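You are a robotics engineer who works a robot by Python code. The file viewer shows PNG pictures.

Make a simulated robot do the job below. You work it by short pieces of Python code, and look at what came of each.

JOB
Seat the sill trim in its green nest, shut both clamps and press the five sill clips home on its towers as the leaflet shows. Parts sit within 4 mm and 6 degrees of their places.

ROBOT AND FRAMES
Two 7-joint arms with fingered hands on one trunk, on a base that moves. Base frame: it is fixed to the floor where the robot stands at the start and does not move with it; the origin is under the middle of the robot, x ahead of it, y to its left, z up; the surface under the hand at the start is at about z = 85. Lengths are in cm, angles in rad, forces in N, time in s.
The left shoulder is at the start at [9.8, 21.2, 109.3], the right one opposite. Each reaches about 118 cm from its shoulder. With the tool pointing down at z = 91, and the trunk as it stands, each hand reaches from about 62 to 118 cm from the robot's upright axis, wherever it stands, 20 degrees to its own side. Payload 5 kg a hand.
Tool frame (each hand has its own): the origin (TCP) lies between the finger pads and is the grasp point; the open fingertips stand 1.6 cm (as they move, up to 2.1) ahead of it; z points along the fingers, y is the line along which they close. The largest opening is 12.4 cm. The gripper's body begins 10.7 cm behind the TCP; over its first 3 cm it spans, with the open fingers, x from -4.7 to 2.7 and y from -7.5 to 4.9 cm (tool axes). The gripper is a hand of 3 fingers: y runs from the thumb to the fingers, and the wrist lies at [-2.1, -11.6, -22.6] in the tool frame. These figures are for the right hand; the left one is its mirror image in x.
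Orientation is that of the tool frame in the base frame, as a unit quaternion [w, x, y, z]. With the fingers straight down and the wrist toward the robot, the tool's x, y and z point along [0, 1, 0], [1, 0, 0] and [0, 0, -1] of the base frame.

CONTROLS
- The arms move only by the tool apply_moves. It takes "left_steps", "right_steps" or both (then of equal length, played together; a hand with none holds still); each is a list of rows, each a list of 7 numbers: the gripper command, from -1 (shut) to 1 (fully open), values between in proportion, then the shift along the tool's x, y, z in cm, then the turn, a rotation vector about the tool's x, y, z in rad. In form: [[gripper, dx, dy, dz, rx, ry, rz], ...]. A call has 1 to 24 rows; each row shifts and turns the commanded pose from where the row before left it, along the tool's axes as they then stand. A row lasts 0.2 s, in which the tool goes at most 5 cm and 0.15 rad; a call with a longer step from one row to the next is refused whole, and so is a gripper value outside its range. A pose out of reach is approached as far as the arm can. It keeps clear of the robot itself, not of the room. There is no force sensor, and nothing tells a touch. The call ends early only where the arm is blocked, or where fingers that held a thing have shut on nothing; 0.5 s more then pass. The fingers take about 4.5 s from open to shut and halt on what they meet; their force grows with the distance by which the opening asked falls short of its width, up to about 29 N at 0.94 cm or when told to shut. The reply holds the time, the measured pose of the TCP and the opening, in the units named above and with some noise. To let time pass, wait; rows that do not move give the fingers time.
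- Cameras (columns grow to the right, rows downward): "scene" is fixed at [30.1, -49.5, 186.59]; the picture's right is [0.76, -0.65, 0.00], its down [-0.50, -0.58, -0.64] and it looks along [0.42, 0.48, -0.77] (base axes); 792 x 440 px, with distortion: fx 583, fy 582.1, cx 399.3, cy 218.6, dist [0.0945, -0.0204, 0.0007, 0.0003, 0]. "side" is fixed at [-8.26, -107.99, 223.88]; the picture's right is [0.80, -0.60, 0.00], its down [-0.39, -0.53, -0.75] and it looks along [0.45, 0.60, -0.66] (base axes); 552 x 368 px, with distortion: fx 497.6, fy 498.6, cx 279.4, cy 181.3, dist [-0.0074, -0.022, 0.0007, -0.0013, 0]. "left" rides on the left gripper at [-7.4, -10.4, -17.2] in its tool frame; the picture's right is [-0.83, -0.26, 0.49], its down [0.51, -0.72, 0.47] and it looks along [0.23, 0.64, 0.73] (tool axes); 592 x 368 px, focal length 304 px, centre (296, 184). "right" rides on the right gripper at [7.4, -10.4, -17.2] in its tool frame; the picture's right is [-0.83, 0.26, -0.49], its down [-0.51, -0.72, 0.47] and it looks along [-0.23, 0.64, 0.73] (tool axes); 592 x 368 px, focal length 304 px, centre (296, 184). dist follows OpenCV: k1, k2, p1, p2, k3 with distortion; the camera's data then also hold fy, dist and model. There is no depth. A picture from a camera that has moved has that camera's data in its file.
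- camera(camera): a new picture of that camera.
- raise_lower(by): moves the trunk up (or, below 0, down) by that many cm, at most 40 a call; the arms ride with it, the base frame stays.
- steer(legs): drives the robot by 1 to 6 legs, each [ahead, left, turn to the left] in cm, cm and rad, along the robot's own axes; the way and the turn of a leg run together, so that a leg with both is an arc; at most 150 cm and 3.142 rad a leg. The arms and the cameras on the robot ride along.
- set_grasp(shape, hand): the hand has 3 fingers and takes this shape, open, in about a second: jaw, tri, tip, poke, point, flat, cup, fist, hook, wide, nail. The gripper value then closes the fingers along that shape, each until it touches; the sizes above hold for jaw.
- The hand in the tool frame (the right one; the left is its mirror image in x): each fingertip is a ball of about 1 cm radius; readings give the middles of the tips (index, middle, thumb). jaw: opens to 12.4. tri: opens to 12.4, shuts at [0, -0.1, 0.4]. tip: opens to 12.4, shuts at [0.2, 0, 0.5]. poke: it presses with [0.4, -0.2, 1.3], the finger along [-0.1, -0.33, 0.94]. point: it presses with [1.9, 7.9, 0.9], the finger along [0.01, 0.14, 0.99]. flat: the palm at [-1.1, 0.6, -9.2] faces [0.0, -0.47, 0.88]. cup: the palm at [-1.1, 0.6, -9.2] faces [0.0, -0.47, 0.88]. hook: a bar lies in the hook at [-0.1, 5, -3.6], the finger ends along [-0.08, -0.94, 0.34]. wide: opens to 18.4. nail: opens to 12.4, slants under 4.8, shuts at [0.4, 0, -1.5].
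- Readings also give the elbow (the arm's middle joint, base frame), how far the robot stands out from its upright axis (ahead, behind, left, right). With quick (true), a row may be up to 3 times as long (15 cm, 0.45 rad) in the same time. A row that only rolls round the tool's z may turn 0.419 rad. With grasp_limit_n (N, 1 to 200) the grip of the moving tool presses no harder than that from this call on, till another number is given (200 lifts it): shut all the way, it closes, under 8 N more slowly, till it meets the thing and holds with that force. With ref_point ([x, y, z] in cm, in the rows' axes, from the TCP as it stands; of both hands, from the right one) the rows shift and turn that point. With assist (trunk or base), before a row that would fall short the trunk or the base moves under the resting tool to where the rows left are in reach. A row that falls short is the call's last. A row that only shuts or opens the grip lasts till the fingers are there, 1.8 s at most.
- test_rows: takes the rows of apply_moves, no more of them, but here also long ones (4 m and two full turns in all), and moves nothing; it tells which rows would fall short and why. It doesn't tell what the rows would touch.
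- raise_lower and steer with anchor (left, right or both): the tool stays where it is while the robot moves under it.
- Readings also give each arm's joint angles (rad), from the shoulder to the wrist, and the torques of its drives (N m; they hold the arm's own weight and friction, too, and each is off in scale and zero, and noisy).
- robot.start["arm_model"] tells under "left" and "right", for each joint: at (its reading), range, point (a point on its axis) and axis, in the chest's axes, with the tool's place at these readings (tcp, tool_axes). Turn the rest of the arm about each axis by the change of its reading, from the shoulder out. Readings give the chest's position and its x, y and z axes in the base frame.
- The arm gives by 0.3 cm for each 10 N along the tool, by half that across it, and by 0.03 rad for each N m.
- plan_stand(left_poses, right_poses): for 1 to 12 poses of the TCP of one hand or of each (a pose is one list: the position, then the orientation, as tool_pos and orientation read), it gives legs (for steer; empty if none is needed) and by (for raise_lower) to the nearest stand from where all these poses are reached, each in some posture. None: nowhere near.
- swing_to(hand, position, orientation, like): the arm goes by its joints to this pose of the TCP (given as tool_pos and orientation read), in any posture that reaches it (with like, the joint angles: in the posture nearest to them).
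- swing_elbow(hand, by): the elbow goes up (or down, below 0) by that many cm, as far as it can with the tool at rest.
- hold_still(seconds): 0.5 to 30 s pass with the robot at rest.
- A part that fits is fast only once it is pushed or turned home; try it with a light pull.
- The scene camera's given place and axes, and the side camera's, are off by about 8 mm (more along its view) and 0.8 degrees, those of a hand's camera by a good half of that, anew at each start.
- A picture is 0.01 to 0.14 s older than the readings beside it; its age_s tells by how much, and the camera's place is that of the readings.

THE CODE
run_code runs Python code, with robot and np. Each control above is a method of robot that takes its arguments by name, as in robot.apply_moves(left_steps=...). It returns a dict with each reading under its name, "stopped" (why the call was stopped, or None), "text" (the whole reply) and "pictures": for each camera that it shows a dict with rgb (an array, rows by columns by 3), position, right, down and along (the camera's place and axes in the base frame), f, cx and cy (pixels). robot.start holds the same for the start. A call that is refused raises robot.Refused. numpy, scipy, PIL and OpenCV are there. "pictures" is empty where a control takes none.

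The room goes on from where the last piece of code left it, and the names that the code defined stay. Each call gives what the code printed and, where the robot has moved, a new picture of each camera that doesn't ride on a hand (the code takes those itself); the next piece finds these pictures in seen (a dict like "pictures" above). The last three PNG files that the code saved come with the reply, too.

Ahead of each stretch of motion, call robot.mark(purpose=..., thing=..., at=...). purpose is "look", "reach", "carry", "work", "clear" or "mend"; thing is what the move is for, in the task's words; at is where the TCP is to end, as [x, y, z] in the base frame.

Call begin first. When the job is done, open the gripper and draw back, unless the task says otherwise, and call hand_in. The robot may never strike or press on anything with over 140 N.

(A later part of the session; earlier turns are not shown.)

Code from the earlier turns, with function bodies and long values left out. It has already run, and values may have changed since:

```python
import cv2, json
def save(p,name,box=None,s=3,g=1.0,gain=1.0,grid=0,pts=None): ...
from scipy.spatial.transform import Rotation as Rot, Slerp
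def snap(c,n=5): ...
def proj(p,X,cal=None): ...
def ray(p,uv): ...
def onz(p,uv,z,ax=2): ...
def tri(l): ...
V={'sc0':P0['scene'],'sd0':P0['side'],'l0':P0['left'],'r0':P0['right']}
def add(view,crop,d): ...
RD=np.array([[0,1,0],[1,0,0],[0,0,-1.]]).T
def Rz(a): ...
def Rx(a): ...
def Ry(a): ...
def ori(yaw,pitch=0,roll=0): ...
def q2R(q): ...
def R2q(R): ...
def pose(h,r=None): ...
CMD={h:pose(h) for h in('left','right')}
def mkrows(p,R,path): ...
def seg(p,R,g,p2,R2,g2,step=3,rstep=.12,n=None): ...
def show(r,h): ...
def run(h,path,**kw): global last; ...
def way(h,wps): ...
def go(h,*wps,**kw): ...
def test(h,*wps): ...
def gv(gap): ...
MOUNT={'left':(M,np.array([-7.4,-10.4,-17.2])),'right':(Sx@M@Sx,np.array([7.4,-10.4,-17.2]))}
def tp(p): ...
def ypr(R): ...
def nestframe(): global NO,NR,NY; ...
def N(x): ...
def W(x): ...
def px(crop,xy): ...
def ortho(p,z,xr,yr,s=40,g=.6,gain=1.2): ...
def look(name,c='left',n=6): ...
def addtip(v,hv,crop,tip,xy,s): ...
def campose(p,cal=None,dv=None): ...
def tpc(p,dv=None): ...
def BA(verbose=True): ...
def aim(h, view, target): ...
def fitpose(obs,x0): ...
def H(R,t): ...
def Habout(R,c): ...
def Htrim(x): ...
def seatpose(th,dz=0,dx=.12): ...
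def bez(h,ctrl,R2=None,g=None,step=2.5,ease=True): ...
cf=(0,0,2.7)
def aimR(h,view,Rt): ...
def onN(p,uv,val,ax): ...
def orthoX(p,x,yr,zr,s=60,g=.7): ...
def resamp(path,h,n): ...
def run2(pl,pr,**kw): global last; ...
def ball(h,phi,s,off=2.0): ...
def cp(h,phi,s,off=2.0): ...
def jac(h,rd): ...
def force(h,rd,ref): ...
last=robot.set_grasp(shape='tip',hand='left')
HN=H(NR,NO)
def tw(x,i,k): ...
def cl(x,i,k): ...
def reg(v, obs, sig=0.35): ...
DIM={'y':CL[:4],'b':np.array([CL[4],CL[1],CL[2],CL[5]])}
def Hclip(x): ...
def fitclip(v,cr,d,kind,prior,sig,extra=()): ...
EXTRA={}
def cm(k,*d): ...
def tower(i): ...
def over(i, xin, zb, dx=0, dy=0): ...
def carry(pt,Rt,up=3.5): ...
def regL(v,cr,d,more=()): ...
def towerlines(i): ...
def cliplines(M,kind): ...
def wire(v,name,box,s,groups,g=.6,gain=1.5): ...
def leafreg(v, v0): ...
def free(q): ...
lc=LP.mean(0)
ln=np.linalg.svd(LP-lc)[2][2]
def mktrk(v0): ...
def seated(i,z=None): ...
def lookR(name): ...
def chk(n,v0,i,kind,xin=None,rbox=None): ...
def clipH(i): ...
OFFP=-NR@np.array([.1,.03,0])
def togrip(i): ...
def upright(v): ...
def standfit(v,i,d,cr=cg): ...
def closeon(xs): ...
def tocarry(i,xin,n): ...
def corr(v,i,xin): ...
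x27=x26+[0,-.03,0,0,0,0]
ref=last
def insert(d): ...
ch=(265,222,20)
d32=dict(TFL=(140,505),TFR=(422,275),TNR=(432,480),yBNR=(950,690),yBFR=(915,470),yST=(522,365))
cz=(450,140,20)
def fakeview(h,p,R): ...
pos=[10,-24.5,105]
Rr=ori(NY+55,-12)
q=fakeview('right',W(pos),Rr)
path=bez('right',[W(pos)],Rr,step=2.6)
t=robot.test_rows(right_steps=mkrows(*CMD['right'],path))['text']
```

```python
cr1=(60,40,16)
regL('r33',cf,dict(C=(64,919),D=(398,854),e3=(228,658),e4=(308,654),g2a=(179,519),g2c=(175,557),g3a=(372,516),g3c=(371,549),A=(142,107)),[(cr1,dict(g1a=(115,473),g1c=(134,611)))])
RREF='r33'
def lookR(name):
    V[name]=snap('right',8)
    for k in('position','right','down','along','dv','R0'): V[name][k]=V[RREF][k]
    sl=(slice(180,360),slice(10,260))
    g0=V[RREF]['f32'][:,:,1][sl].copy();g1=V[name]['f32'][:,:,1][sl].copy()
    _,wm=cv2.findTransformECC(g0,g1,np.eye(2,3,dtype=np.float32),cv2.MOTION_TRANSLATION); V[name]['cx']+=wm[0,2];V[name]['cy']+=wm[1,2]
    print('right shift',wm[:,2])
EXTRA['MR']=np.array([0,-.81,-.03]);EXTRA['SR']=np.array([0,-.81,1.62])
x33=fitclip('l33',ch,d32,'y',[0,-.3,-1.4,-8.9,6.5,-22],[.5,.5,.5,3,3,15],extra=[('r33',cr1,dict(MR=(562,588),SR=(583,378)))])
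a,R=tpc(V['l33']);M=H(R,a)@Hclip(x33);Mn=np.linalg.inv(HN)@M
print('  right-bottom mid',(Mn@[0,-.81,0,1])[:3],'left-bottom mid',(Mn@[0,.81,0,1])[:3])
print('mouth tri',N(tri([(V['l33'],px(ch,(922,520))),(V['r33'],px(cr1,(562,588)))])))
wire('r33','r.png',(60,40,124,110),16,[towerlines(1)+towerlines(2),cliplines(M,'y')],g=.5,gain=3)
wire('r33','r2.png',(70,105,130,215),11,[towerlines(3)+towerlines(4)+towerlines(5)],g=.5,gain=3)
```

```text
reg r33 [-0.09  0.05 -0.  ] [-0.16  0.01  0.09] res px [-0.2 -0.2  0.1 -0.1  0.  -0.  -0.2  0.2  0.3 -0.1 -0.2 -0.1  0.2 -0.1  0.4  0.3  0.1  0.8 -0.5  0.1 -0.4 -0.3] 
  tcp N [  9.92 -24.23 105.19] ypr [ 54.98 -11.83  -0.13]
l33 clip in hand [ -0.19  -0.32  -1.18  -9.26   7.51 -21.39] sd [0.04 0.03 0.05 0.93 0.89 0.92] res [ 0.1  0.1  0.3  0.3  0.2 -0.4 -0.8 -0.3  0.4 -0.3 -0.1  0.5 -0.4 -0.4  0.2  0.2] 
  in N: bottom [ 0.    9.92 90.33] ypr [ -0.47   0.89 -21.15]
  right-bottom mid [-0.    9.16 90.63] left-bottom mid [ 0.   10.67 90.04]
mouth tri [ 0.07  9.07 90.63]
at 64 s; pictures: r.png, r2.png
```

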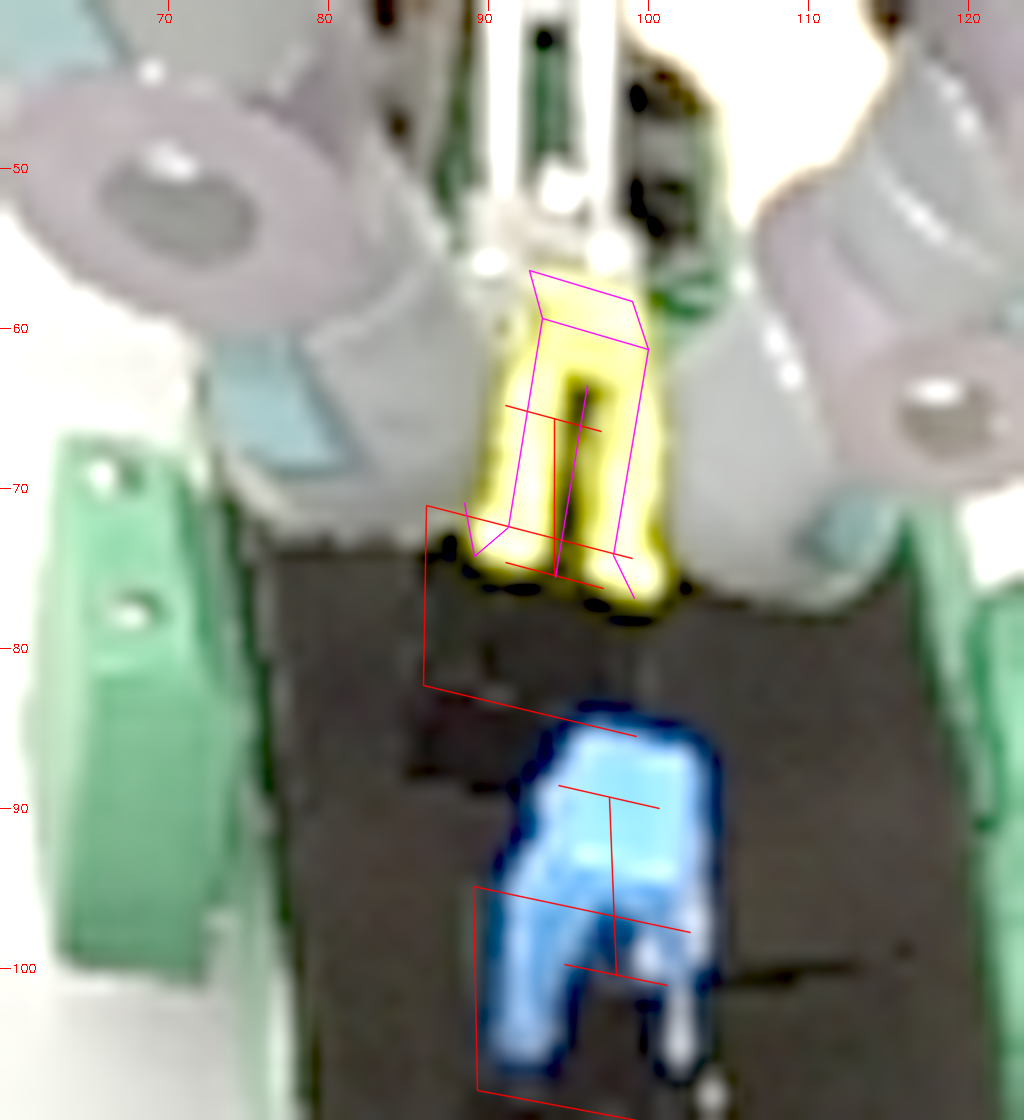

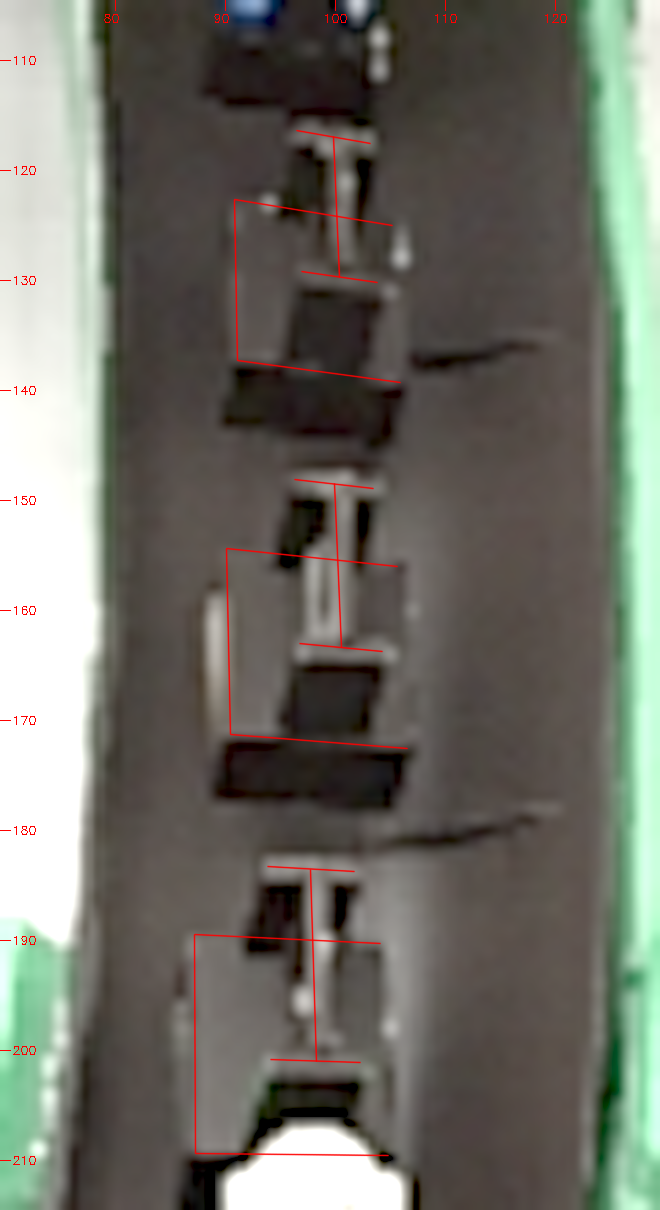

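```python
x33[0]+=.03
po,Ro=over(1,x33,91.3); pt=po+OFFP+[0,0,.08]; print(N(po),ypr(Ro))
p,R=CMD['left'];cb=Hclip(x33)[:3,3]
b0=p+[0,0,.85]+R@cb;b1=pt+Ro@cb;sl=Slerp([0,1],Rot.from_matrix([R,Ro]))
path=[(p+[0,0,.4],R,-1),(p+[0,0,.85],R,-1)]+[(b0+(b1-b0)*min(1,1.6*u)-sl(u).as_matrix()@cb,sl(u).as_matrix(),-1) for u in(.15,.38,.62,.85,1)]
t=robot.test_rows(left_steps=mkrows(p,R,path))['text'];print(t)
if 'every row' in t:
    robot.mark(purpose='mend',thing='yellow sill clip',at=pt.tolist())
    r=run('left',path)
    chk(34,'l27',1,'y',x33)
    save(V['l34'],'l.png',s=2.7,g=0.65,grid=20)
    save(V['l34'],'l2.png',(265,222,335,277),s=20,g=.6,gain=1.0,grid=5)
```

```text
[-0.06  9.96 92.53] [ 15.5  -10.3   20.24]
every row is in reach
left fingertips at the last pose, as now bent (base frame): [[74.7, 34.7, 92.2], [72.2, 32.9, 99.5], [72.1, 34.2, 92.1]]
t 65.6 stopped None left [73.38 34.45 92.69] err [0.11 0.04 0.08] rot err [0.2  0.12 0.19] gap 1.11 
 tips [[-0.3, 1.22, 0.51], [1.26, -0.25, -7.11], [0.03, -1.37, 0.31]] 
 q [-0.314, 2.18, 0.873, 2.138, 0.89, -1.44, 1.41] tau [31.43, 15.88, 17.45, -4.33, -1.23, -0.25, 0.09] elbow [34.86, 58.78, 124.81] chest [8.11, -0.09, 110.57]
l34 tcp [73.27 34.39 92.72] N [-0.17  9.9  92.72] ypr [ 15.55 -10.28  20.4 ] | err [ 0.   -0.02  0.11] [0.05 0.02 0.16]
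right shift [-0.62 -0.9 ]
trk l34 51 rms 0.63 tcp N [-0.15  9.98 92.61] ypr [  6.09 -10.35  20.34] true-cmd [ 0.01  0.05 -0.  ]
F [-0.46 -2.95 -1.  ]
clip bottom if unslipped [-0.1  10.09 91.38] tower [-0.02 10.07 90.77]
at 66 s; pictures: scene, side, c34.png, l.png, l2.png
```

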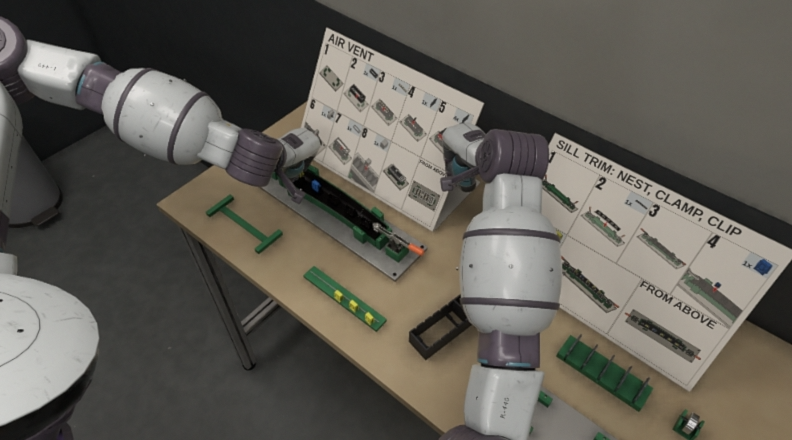

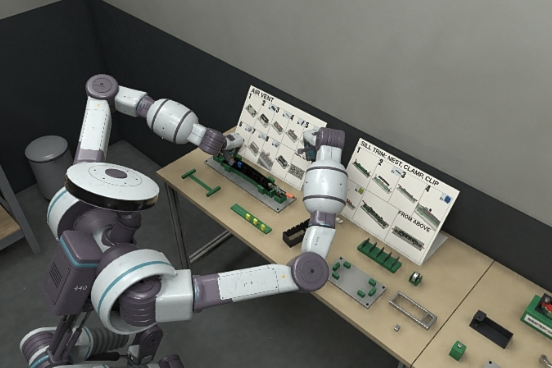

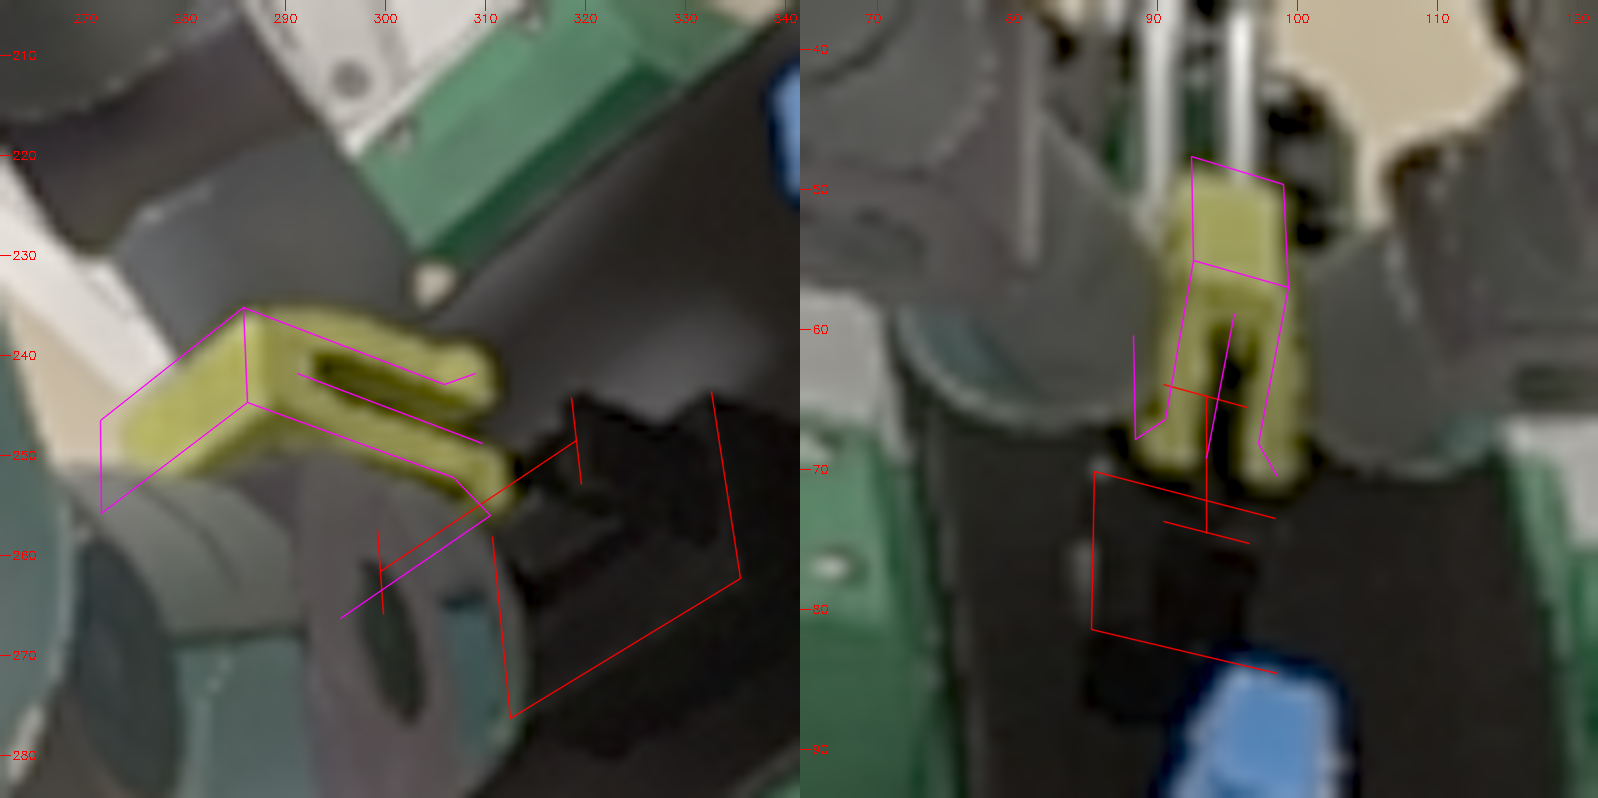

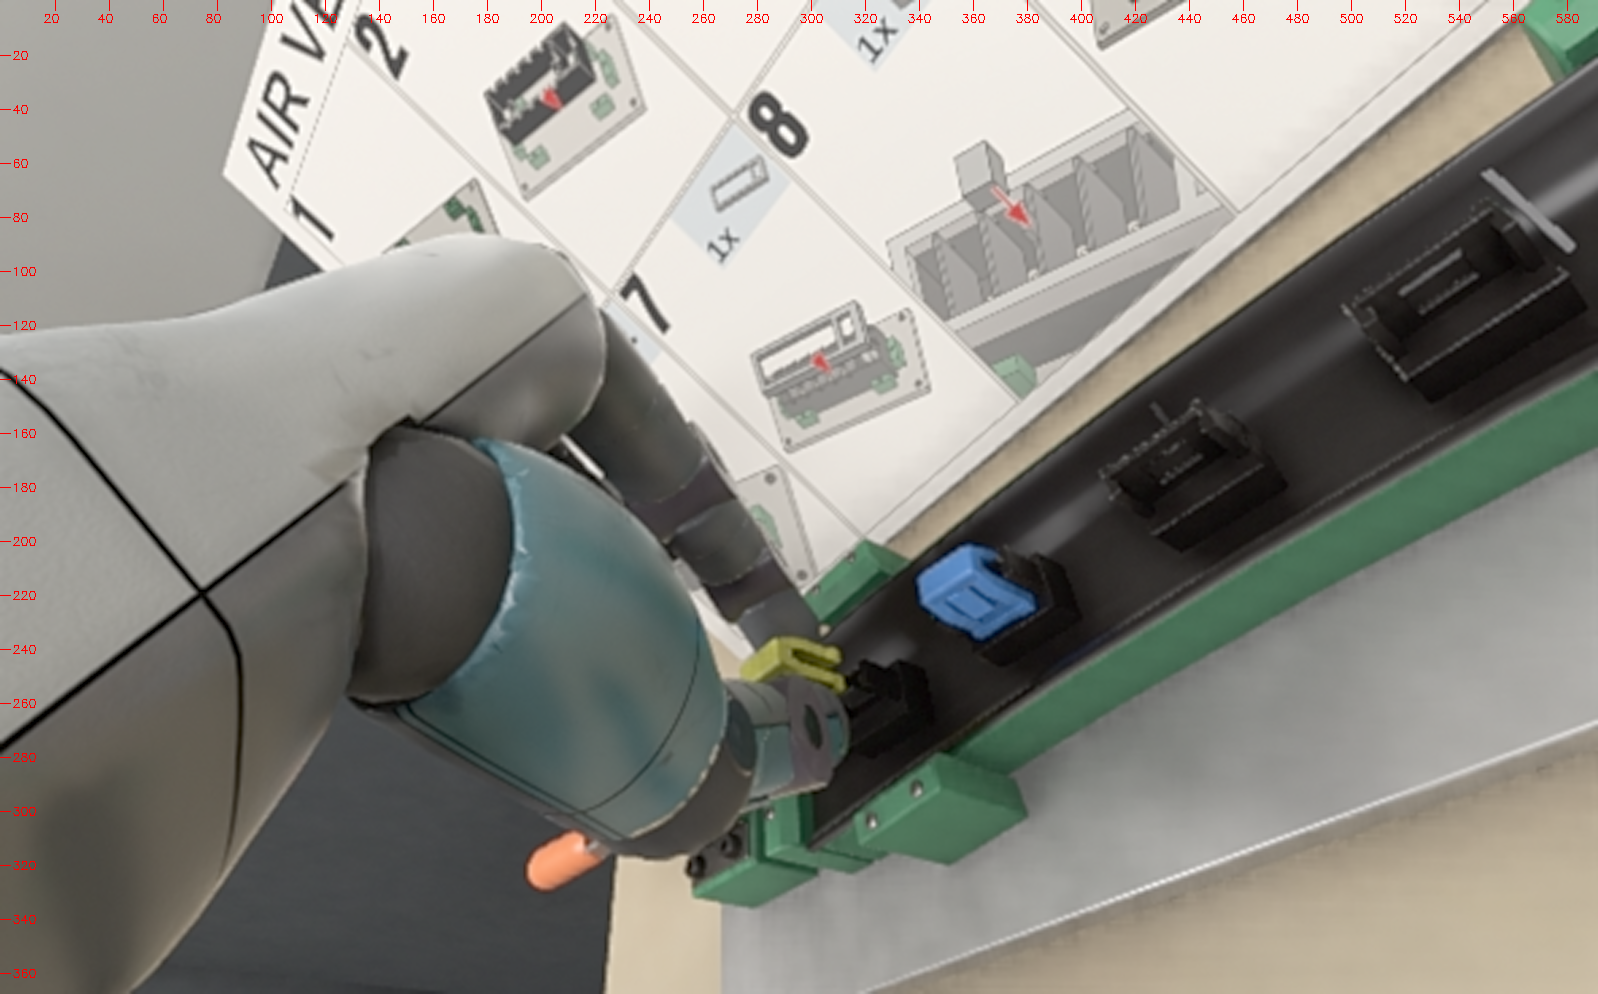

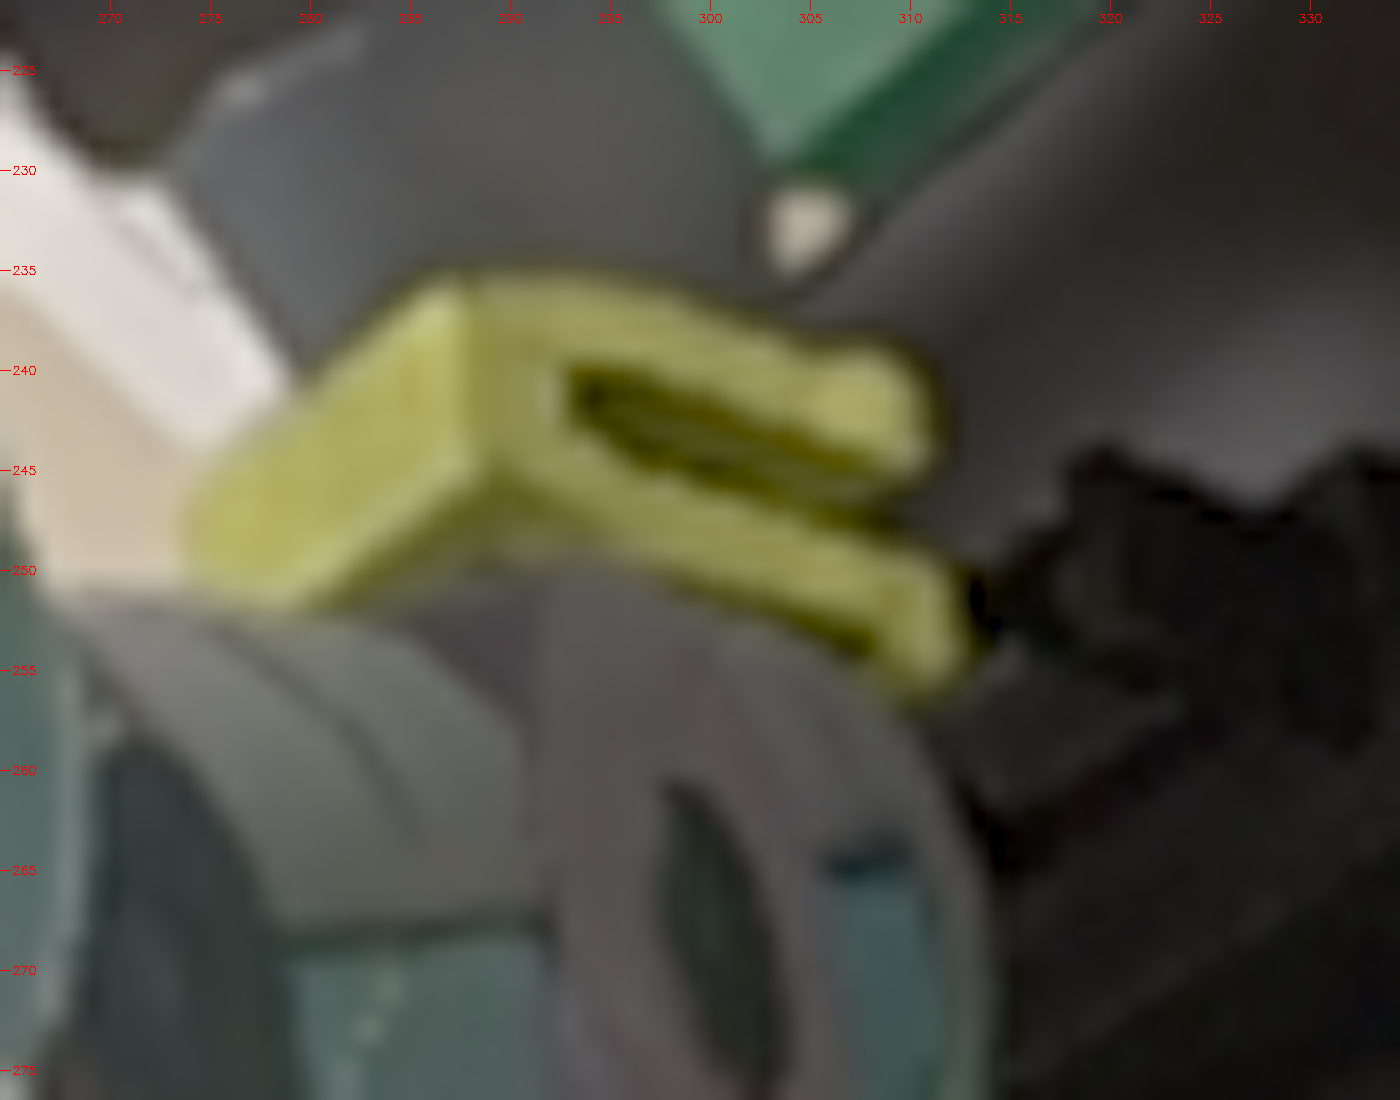

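```python
import inspect
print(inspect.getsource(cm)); print(DIM); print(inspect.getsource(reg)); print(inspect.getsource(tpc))
regL('l34',cf,dict(g1a=(873,821),g1c=(917,789),e1=(770,815),g1b=(1029,812),g1d=(950,866),bLn=(819,871),g4c=(851,559),g4a=(817,593),lf1=(770,478),lf2=(802,574),T4NL=(1406,380),T4NR=(1568,276),T3NL=(1153,534),T3NR=(1260,463)),[(ch,dict(T1fR=(1100,450)))])
mktrk('l34')
dd=dict(TFL=(178,510),TFR=(455,268),TNR=(470,470),yBNR=(965,675),yBFR=(930,460),yST=(560,368))
x34a=fitclip('l34',ch,dd,'y',x33,np.array([.3,.3,.04,5,5,5]))
x34=fitclip('l34',ch,dd,'y',x33,np.array([.3,.3,.3,5,5,5]),extra=[('r34',(0,0,1),dict(MR=(95.1,71.1),SR=(96.1,60.3)))])
corr('l34',1,x34a);d=corr('l34',1,x34)
a,R=tpc(V['l34']);M=H(R,a)@Hclip(x34)
wire('l34','l.png',(262,205,342,285),14,[towerlines(1),cliplines(M,'y')],gain=1.0)
wire('r34','r.png',(70,45,127,102),18,[towerlines(1),cliplines(M,'y')],gain=1.1)
save(V['r34'],'r0.png',box=(70,45,127,102),s=18,gain=1.1)
```

```text
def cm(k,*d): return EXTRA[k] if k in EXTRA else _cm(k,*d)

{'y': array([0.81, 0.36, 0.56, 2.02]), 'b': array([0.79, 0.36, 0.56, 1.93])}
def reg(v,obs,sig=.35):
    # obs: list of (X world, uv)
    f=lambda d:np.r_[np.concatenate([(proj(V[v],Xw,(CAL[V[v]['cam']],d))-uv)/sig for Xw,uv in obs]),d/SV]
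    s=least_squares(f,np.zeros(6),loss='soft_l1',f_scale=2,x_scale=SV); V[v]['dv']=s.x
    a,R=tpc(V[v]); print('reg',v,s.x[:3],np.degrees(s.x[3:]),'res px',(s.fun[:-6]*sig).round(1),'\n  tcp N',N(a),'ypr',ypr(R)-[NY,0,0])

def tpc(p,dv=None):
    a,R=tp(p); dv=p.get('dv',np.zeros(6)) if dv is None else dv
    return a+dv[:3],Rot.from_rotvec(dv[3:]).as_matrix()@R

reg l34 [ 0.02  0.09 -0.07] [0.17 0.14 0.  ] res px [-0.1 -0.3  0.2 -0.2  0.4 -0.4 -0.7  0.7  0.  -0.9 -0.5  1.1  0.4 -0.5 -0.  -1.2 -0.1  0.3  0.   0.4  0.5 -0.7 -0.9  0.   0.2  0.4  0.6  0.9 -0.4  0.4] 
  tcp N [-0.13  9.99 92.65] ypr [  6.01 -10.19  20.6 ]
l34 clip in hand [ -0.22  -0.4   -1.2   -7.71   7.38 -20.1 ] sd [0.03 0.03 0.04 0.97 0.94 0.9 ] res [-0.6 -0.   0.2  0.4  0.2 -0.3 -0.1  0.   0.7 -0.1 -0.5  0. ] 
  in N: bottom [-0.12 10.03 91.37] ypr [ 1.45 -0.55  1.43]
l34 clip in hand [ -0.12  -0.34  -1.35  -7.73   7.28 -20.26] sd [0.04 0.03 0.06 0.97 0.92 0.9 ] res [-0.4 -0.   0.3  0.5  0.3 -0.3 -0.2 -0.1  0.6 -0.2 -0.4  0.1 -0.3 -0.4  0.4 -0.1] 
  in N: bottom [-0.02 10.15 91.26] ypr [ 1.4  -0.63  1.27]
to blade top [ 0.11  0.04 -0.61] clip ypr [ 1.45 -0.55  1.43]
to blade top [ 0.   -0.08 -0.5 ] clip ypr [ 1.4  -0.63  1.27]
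at 66 s; pictures: l.png, r.png, r0.png
```

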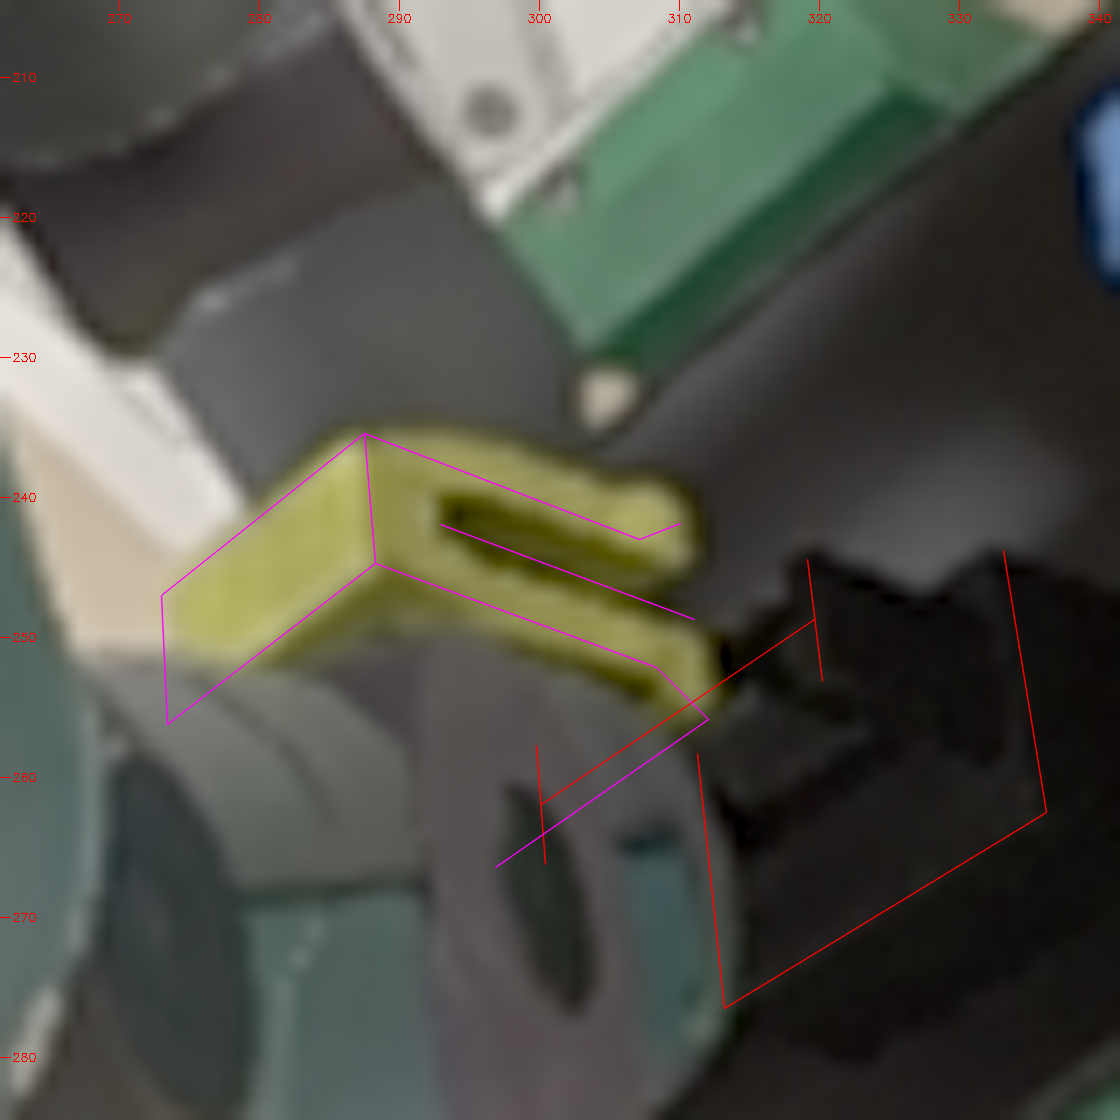

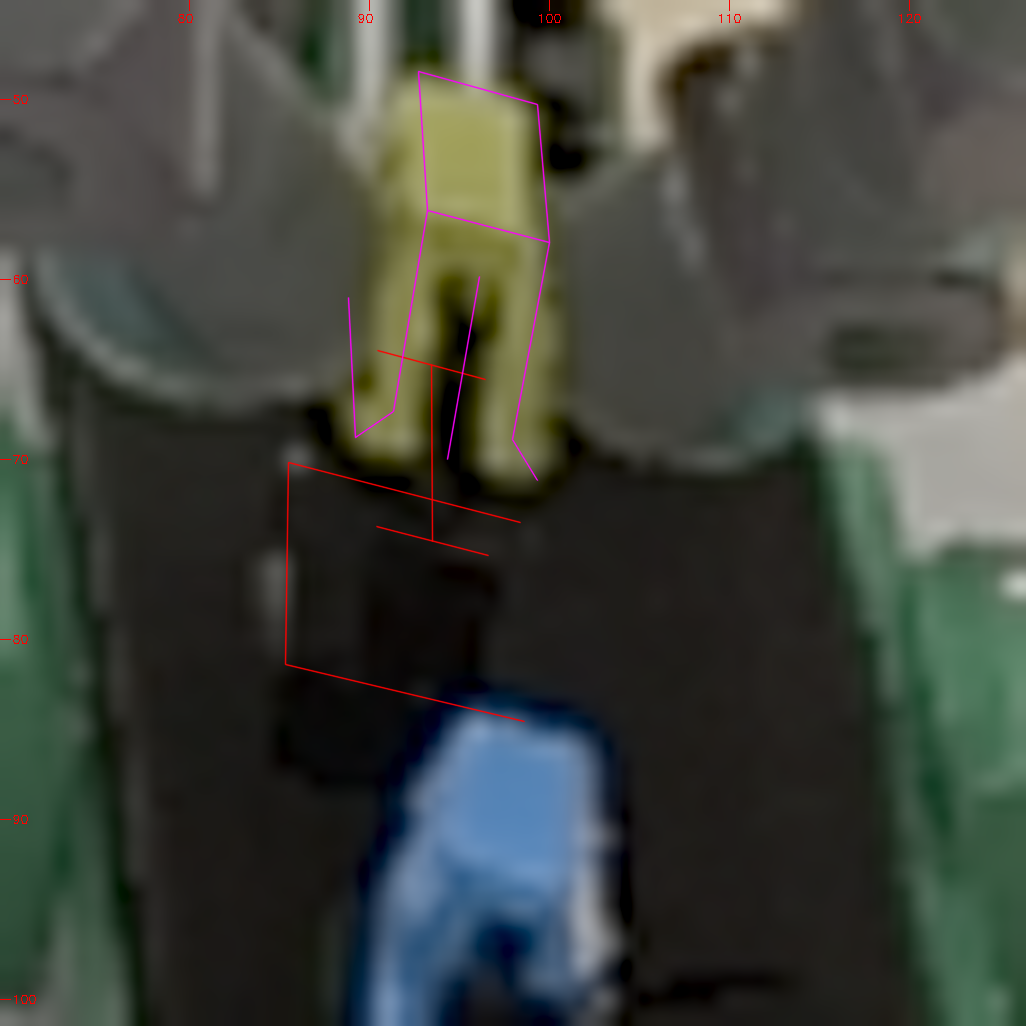

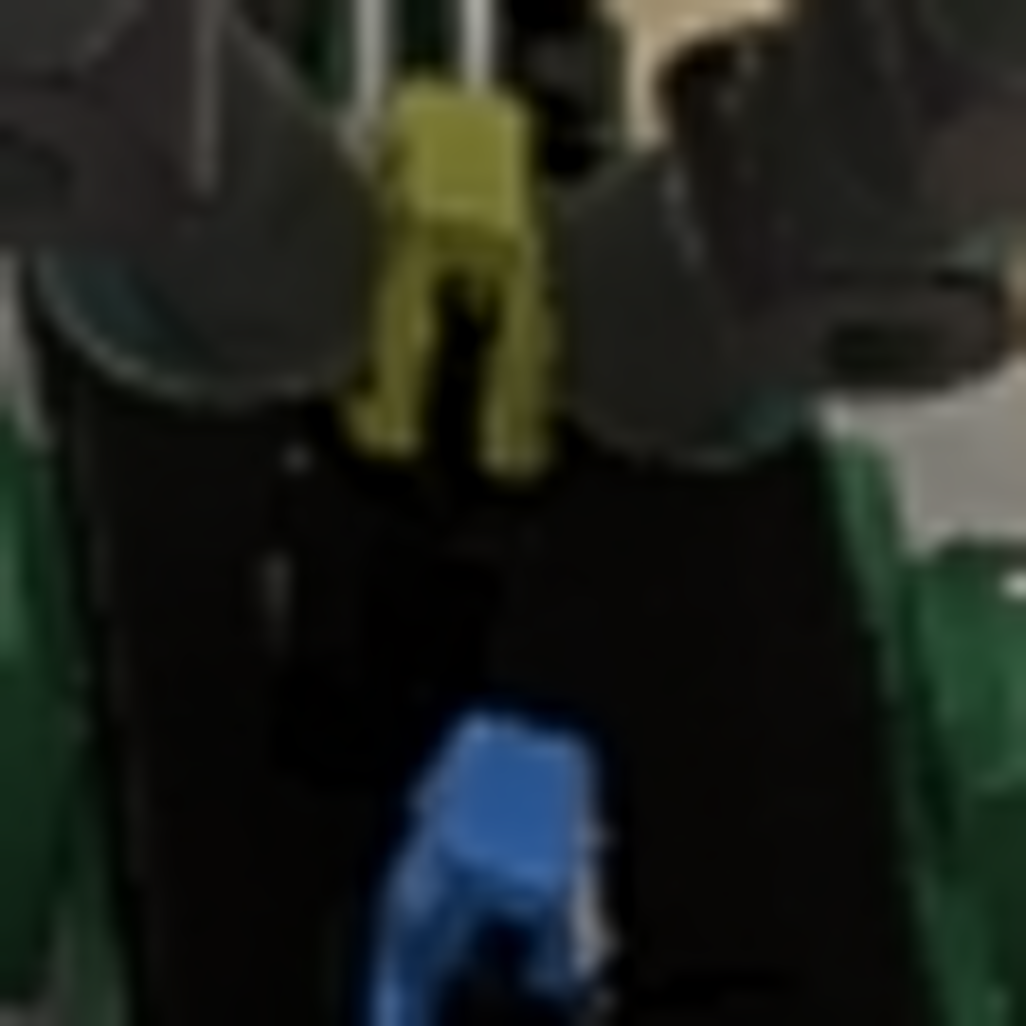

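```python
robot.mark(purpose='carry',thing='yellow sill clip',at=(CMD['left'][0]+[0,0,-1.8]).tolist())
r=go('left',dict(p=CMD['left'][0]+NR@np.array([.08,-.02,-.38]),n=2))
ref=last
chk(35,'l34',1,'y',x34)
```

```text
t 66.2 stopped None left [73.52 34.26 92.25] err [ 0.17 -0.15  0.02] rot err [0.04 0.1  0.18] gap 1.11 
 tips [[-0.3, 1.22, 0.51], [1.26, -0.25, -7.11], [0.03, -1.37, 0.31]] 
 q [-0.319, 2.182, 0.869, 2.138, 0.885, -1.438, 1.417] tau [31.03, 15.65, 16.96, -3.41, -1.42, -0.05, 0.06] elbow [35.09, 58.89, 125.08] chest [8.11, -0.07, 110.57]
l35 tcp [73.56 34.38 92.22] N [ 0.12  9.84 92.22] ypr [ 15.61 -10.41  20.36] | err [ 0.21 -0.03 -0.01] [ 0.11 -0.1   0.12]
right shift [-0.62 -0.68]
trk l35 77 rms 0.07 tcp N [-0.08  9.96 92.18] ypr [  6.03 -10.21  20.59] true-cmd [ 0.01  0.05 -0.05]
F [0. 0. 0.]
clip bottom if unslipped [ 0.03 10.13 90.8 ] tower [-0.02 10.07 90.77]
at 66 s; pictures: scene, side, c35.png
```

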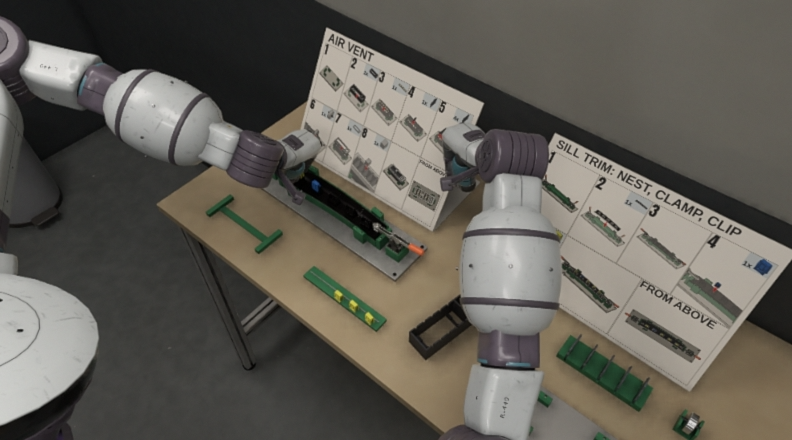

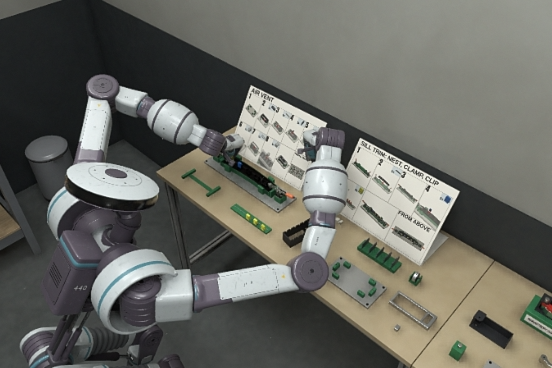

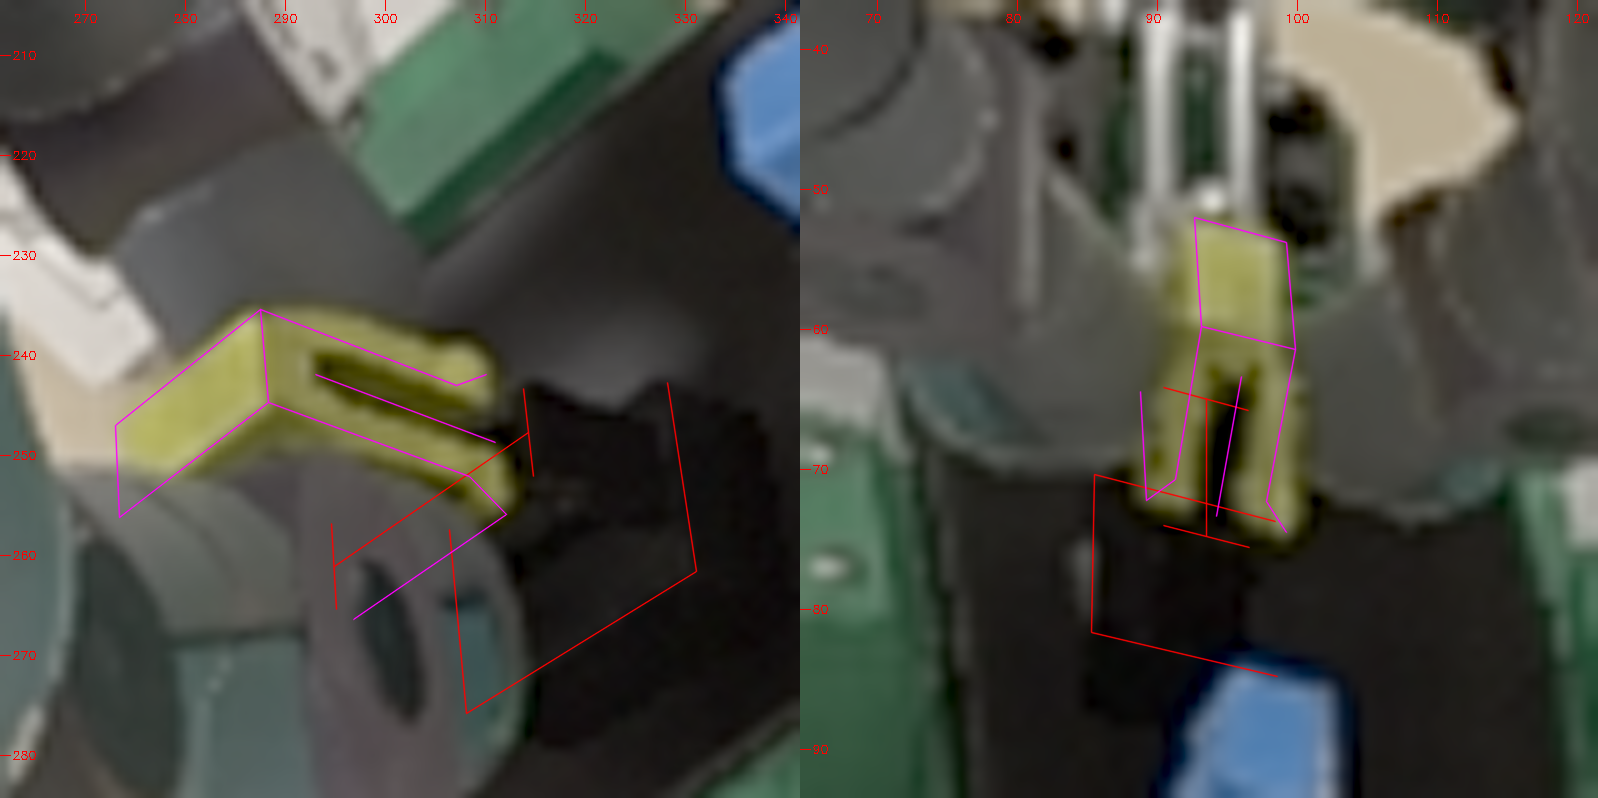

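```python
r=go('left',dict(p=CMD['left'][0]+NR@np.array([0,0,-.45]),n=2))
chk(36,'l34',1,'y',x34)
```

```text
t 66.8 stopped None left [73.43 34.42 91.79] err [0.08 0.01 0.01] rot err [0.04 0.1  0.18] gap 1.11 
 tips [[-0.3, 1.22, 0.51], [1.26, -0.25, -7.11], [0.03, -1.37, 0.31]] 
 q [-0.325, 2.183, 0.866, 2.136, 0.878, -1.433, 1.422] tau [31.2, 14.95, 17.06, -3.31, -1.34, -0.12, 0.18] elbow [35.41, 58.82, 124.89] chest [8.11, -0.08, 110.57]
l36 tcp [73.46 34.45 91.76] N [ 0.03  9.94 91.76] ypr [ 15.54 -10.4   20.31] | err [ 0.1   0.05 -0.02] [ 0.04 -0.1   0.08]
right shift [-0.64 -0.74]
trk l36 74 rms 0.06 tcp N [ 0.   10.02 91.79] ypr [  5.97 -10.23  20.55] true-cmd [0.09 0.11 0.01]
F [ 0.2   0.1  -0.08]
clip bottom if unslipped [ 0.11 10.18 90.4 ] tower [-0.02 10.07 90.77]
at 67 s; pictures: scene, side, c36.png
```

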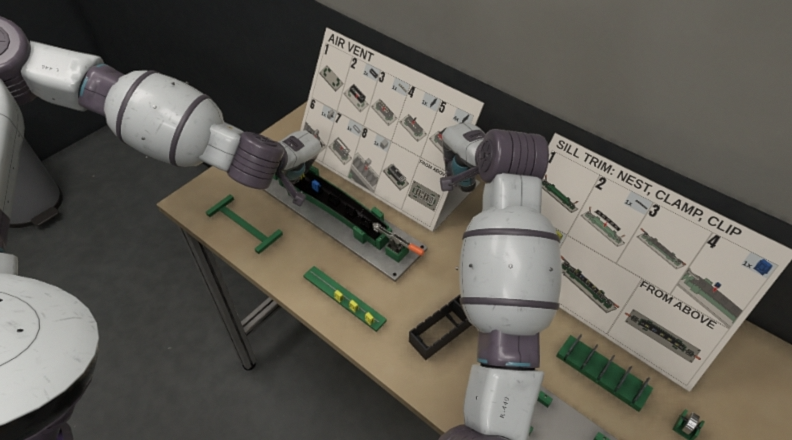

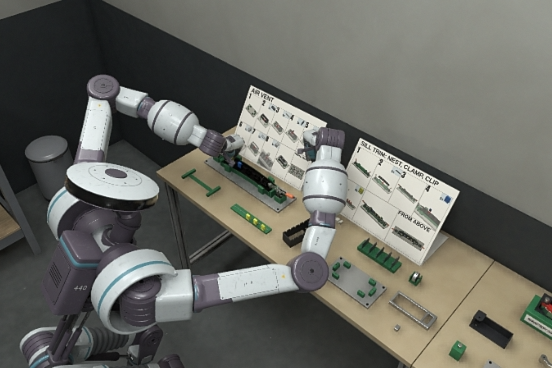

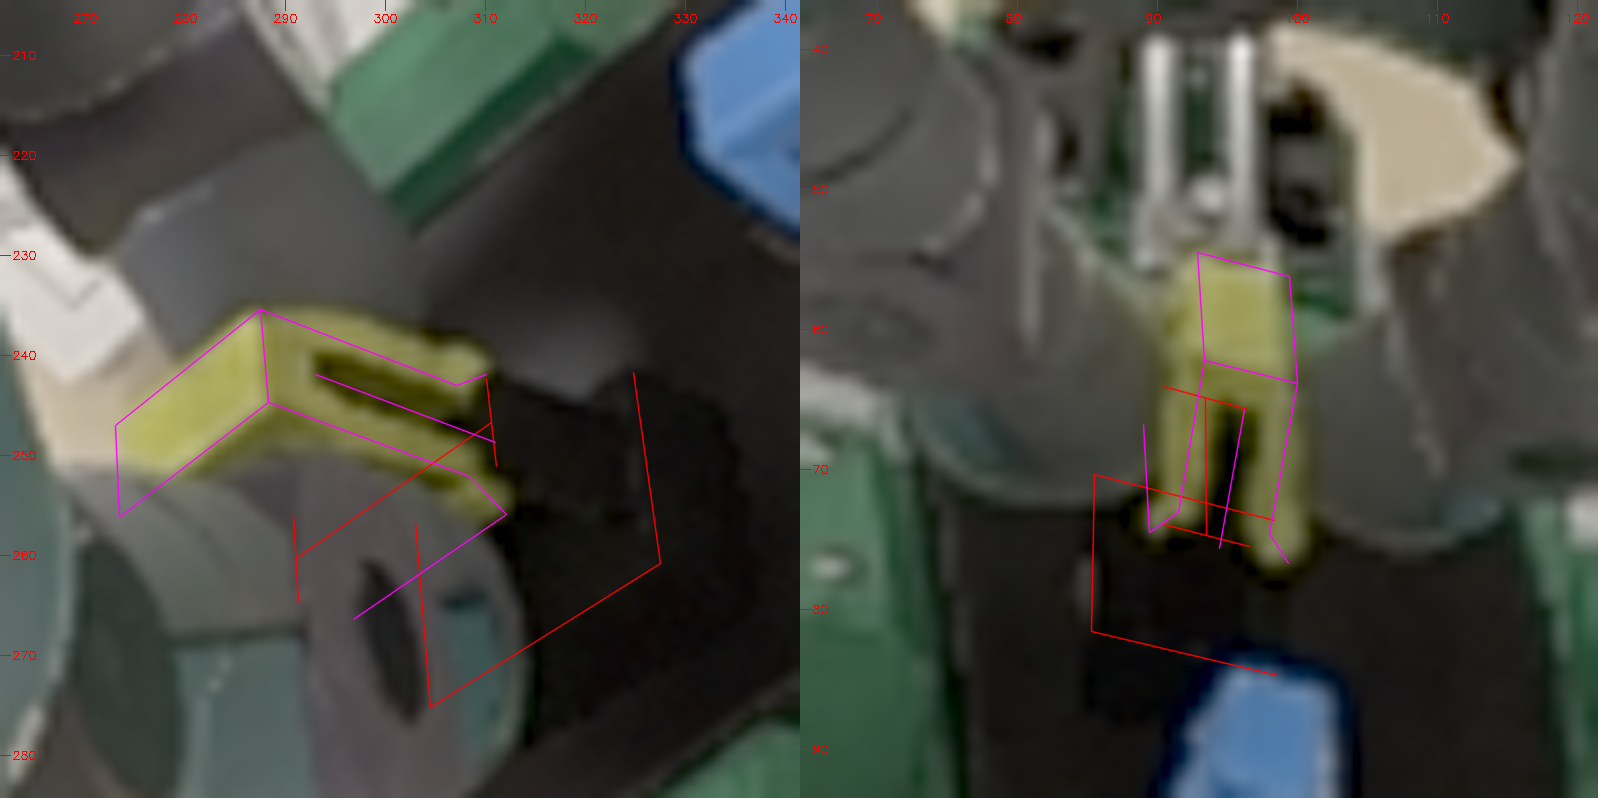

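```python
robot.mark(purpose='work',thing='yellow sill clip',at=(CMD['left'][0]+[0,0,-.85]).tolist())
r=go('left',dict(p=CMD['left'][0]+NR@np.array([-.05,-.05,-.85]),n=3))
chk(37,'l34',1,'y',x34)
```

```text
t 67.9 stopped None left [73.44 34.44 91.08] err [0.13 0.09 0.15] rot err [0.2  0.12 0.19] gap 1.11 
 tips [[-0.3, 1.22, 0.51], [1.26, -0.25, -7.11], [0.03, -1.37, 0.31]] 
 q [-0.337, 2.187, 0.859, 2.136, 0.866, -1.429, 1.435] tau [30.47, 15.43, 16.76, -2.27, -1.3, 0.37, 0.22] elbow [35.73, 58.71, 124.28] chest [8.09, -0.06, 110.57]
l37 tcp [73.38 34.53 90.97] N [-0.04 10.02 90.97] ypr [ 15.54 -10.23  20.45] | err [0.07 0.18 0.04] [0.04 0.07 0.21]
right shift [-0.49 -0.36]
trk l37 65 rms 0.08 tcp N [-0.05  9.99 90.95] ypr [  5.95 -10.29  20.57] true-cmd [0.09 0.13 0.01]
F [0.12 1.84 0.85]
clip bottom if unslipped [ 0.07 10.15 89.56] tower [-0.02 10.07 90.77]
at 68 s; pictures: scene, side, c37.png
```

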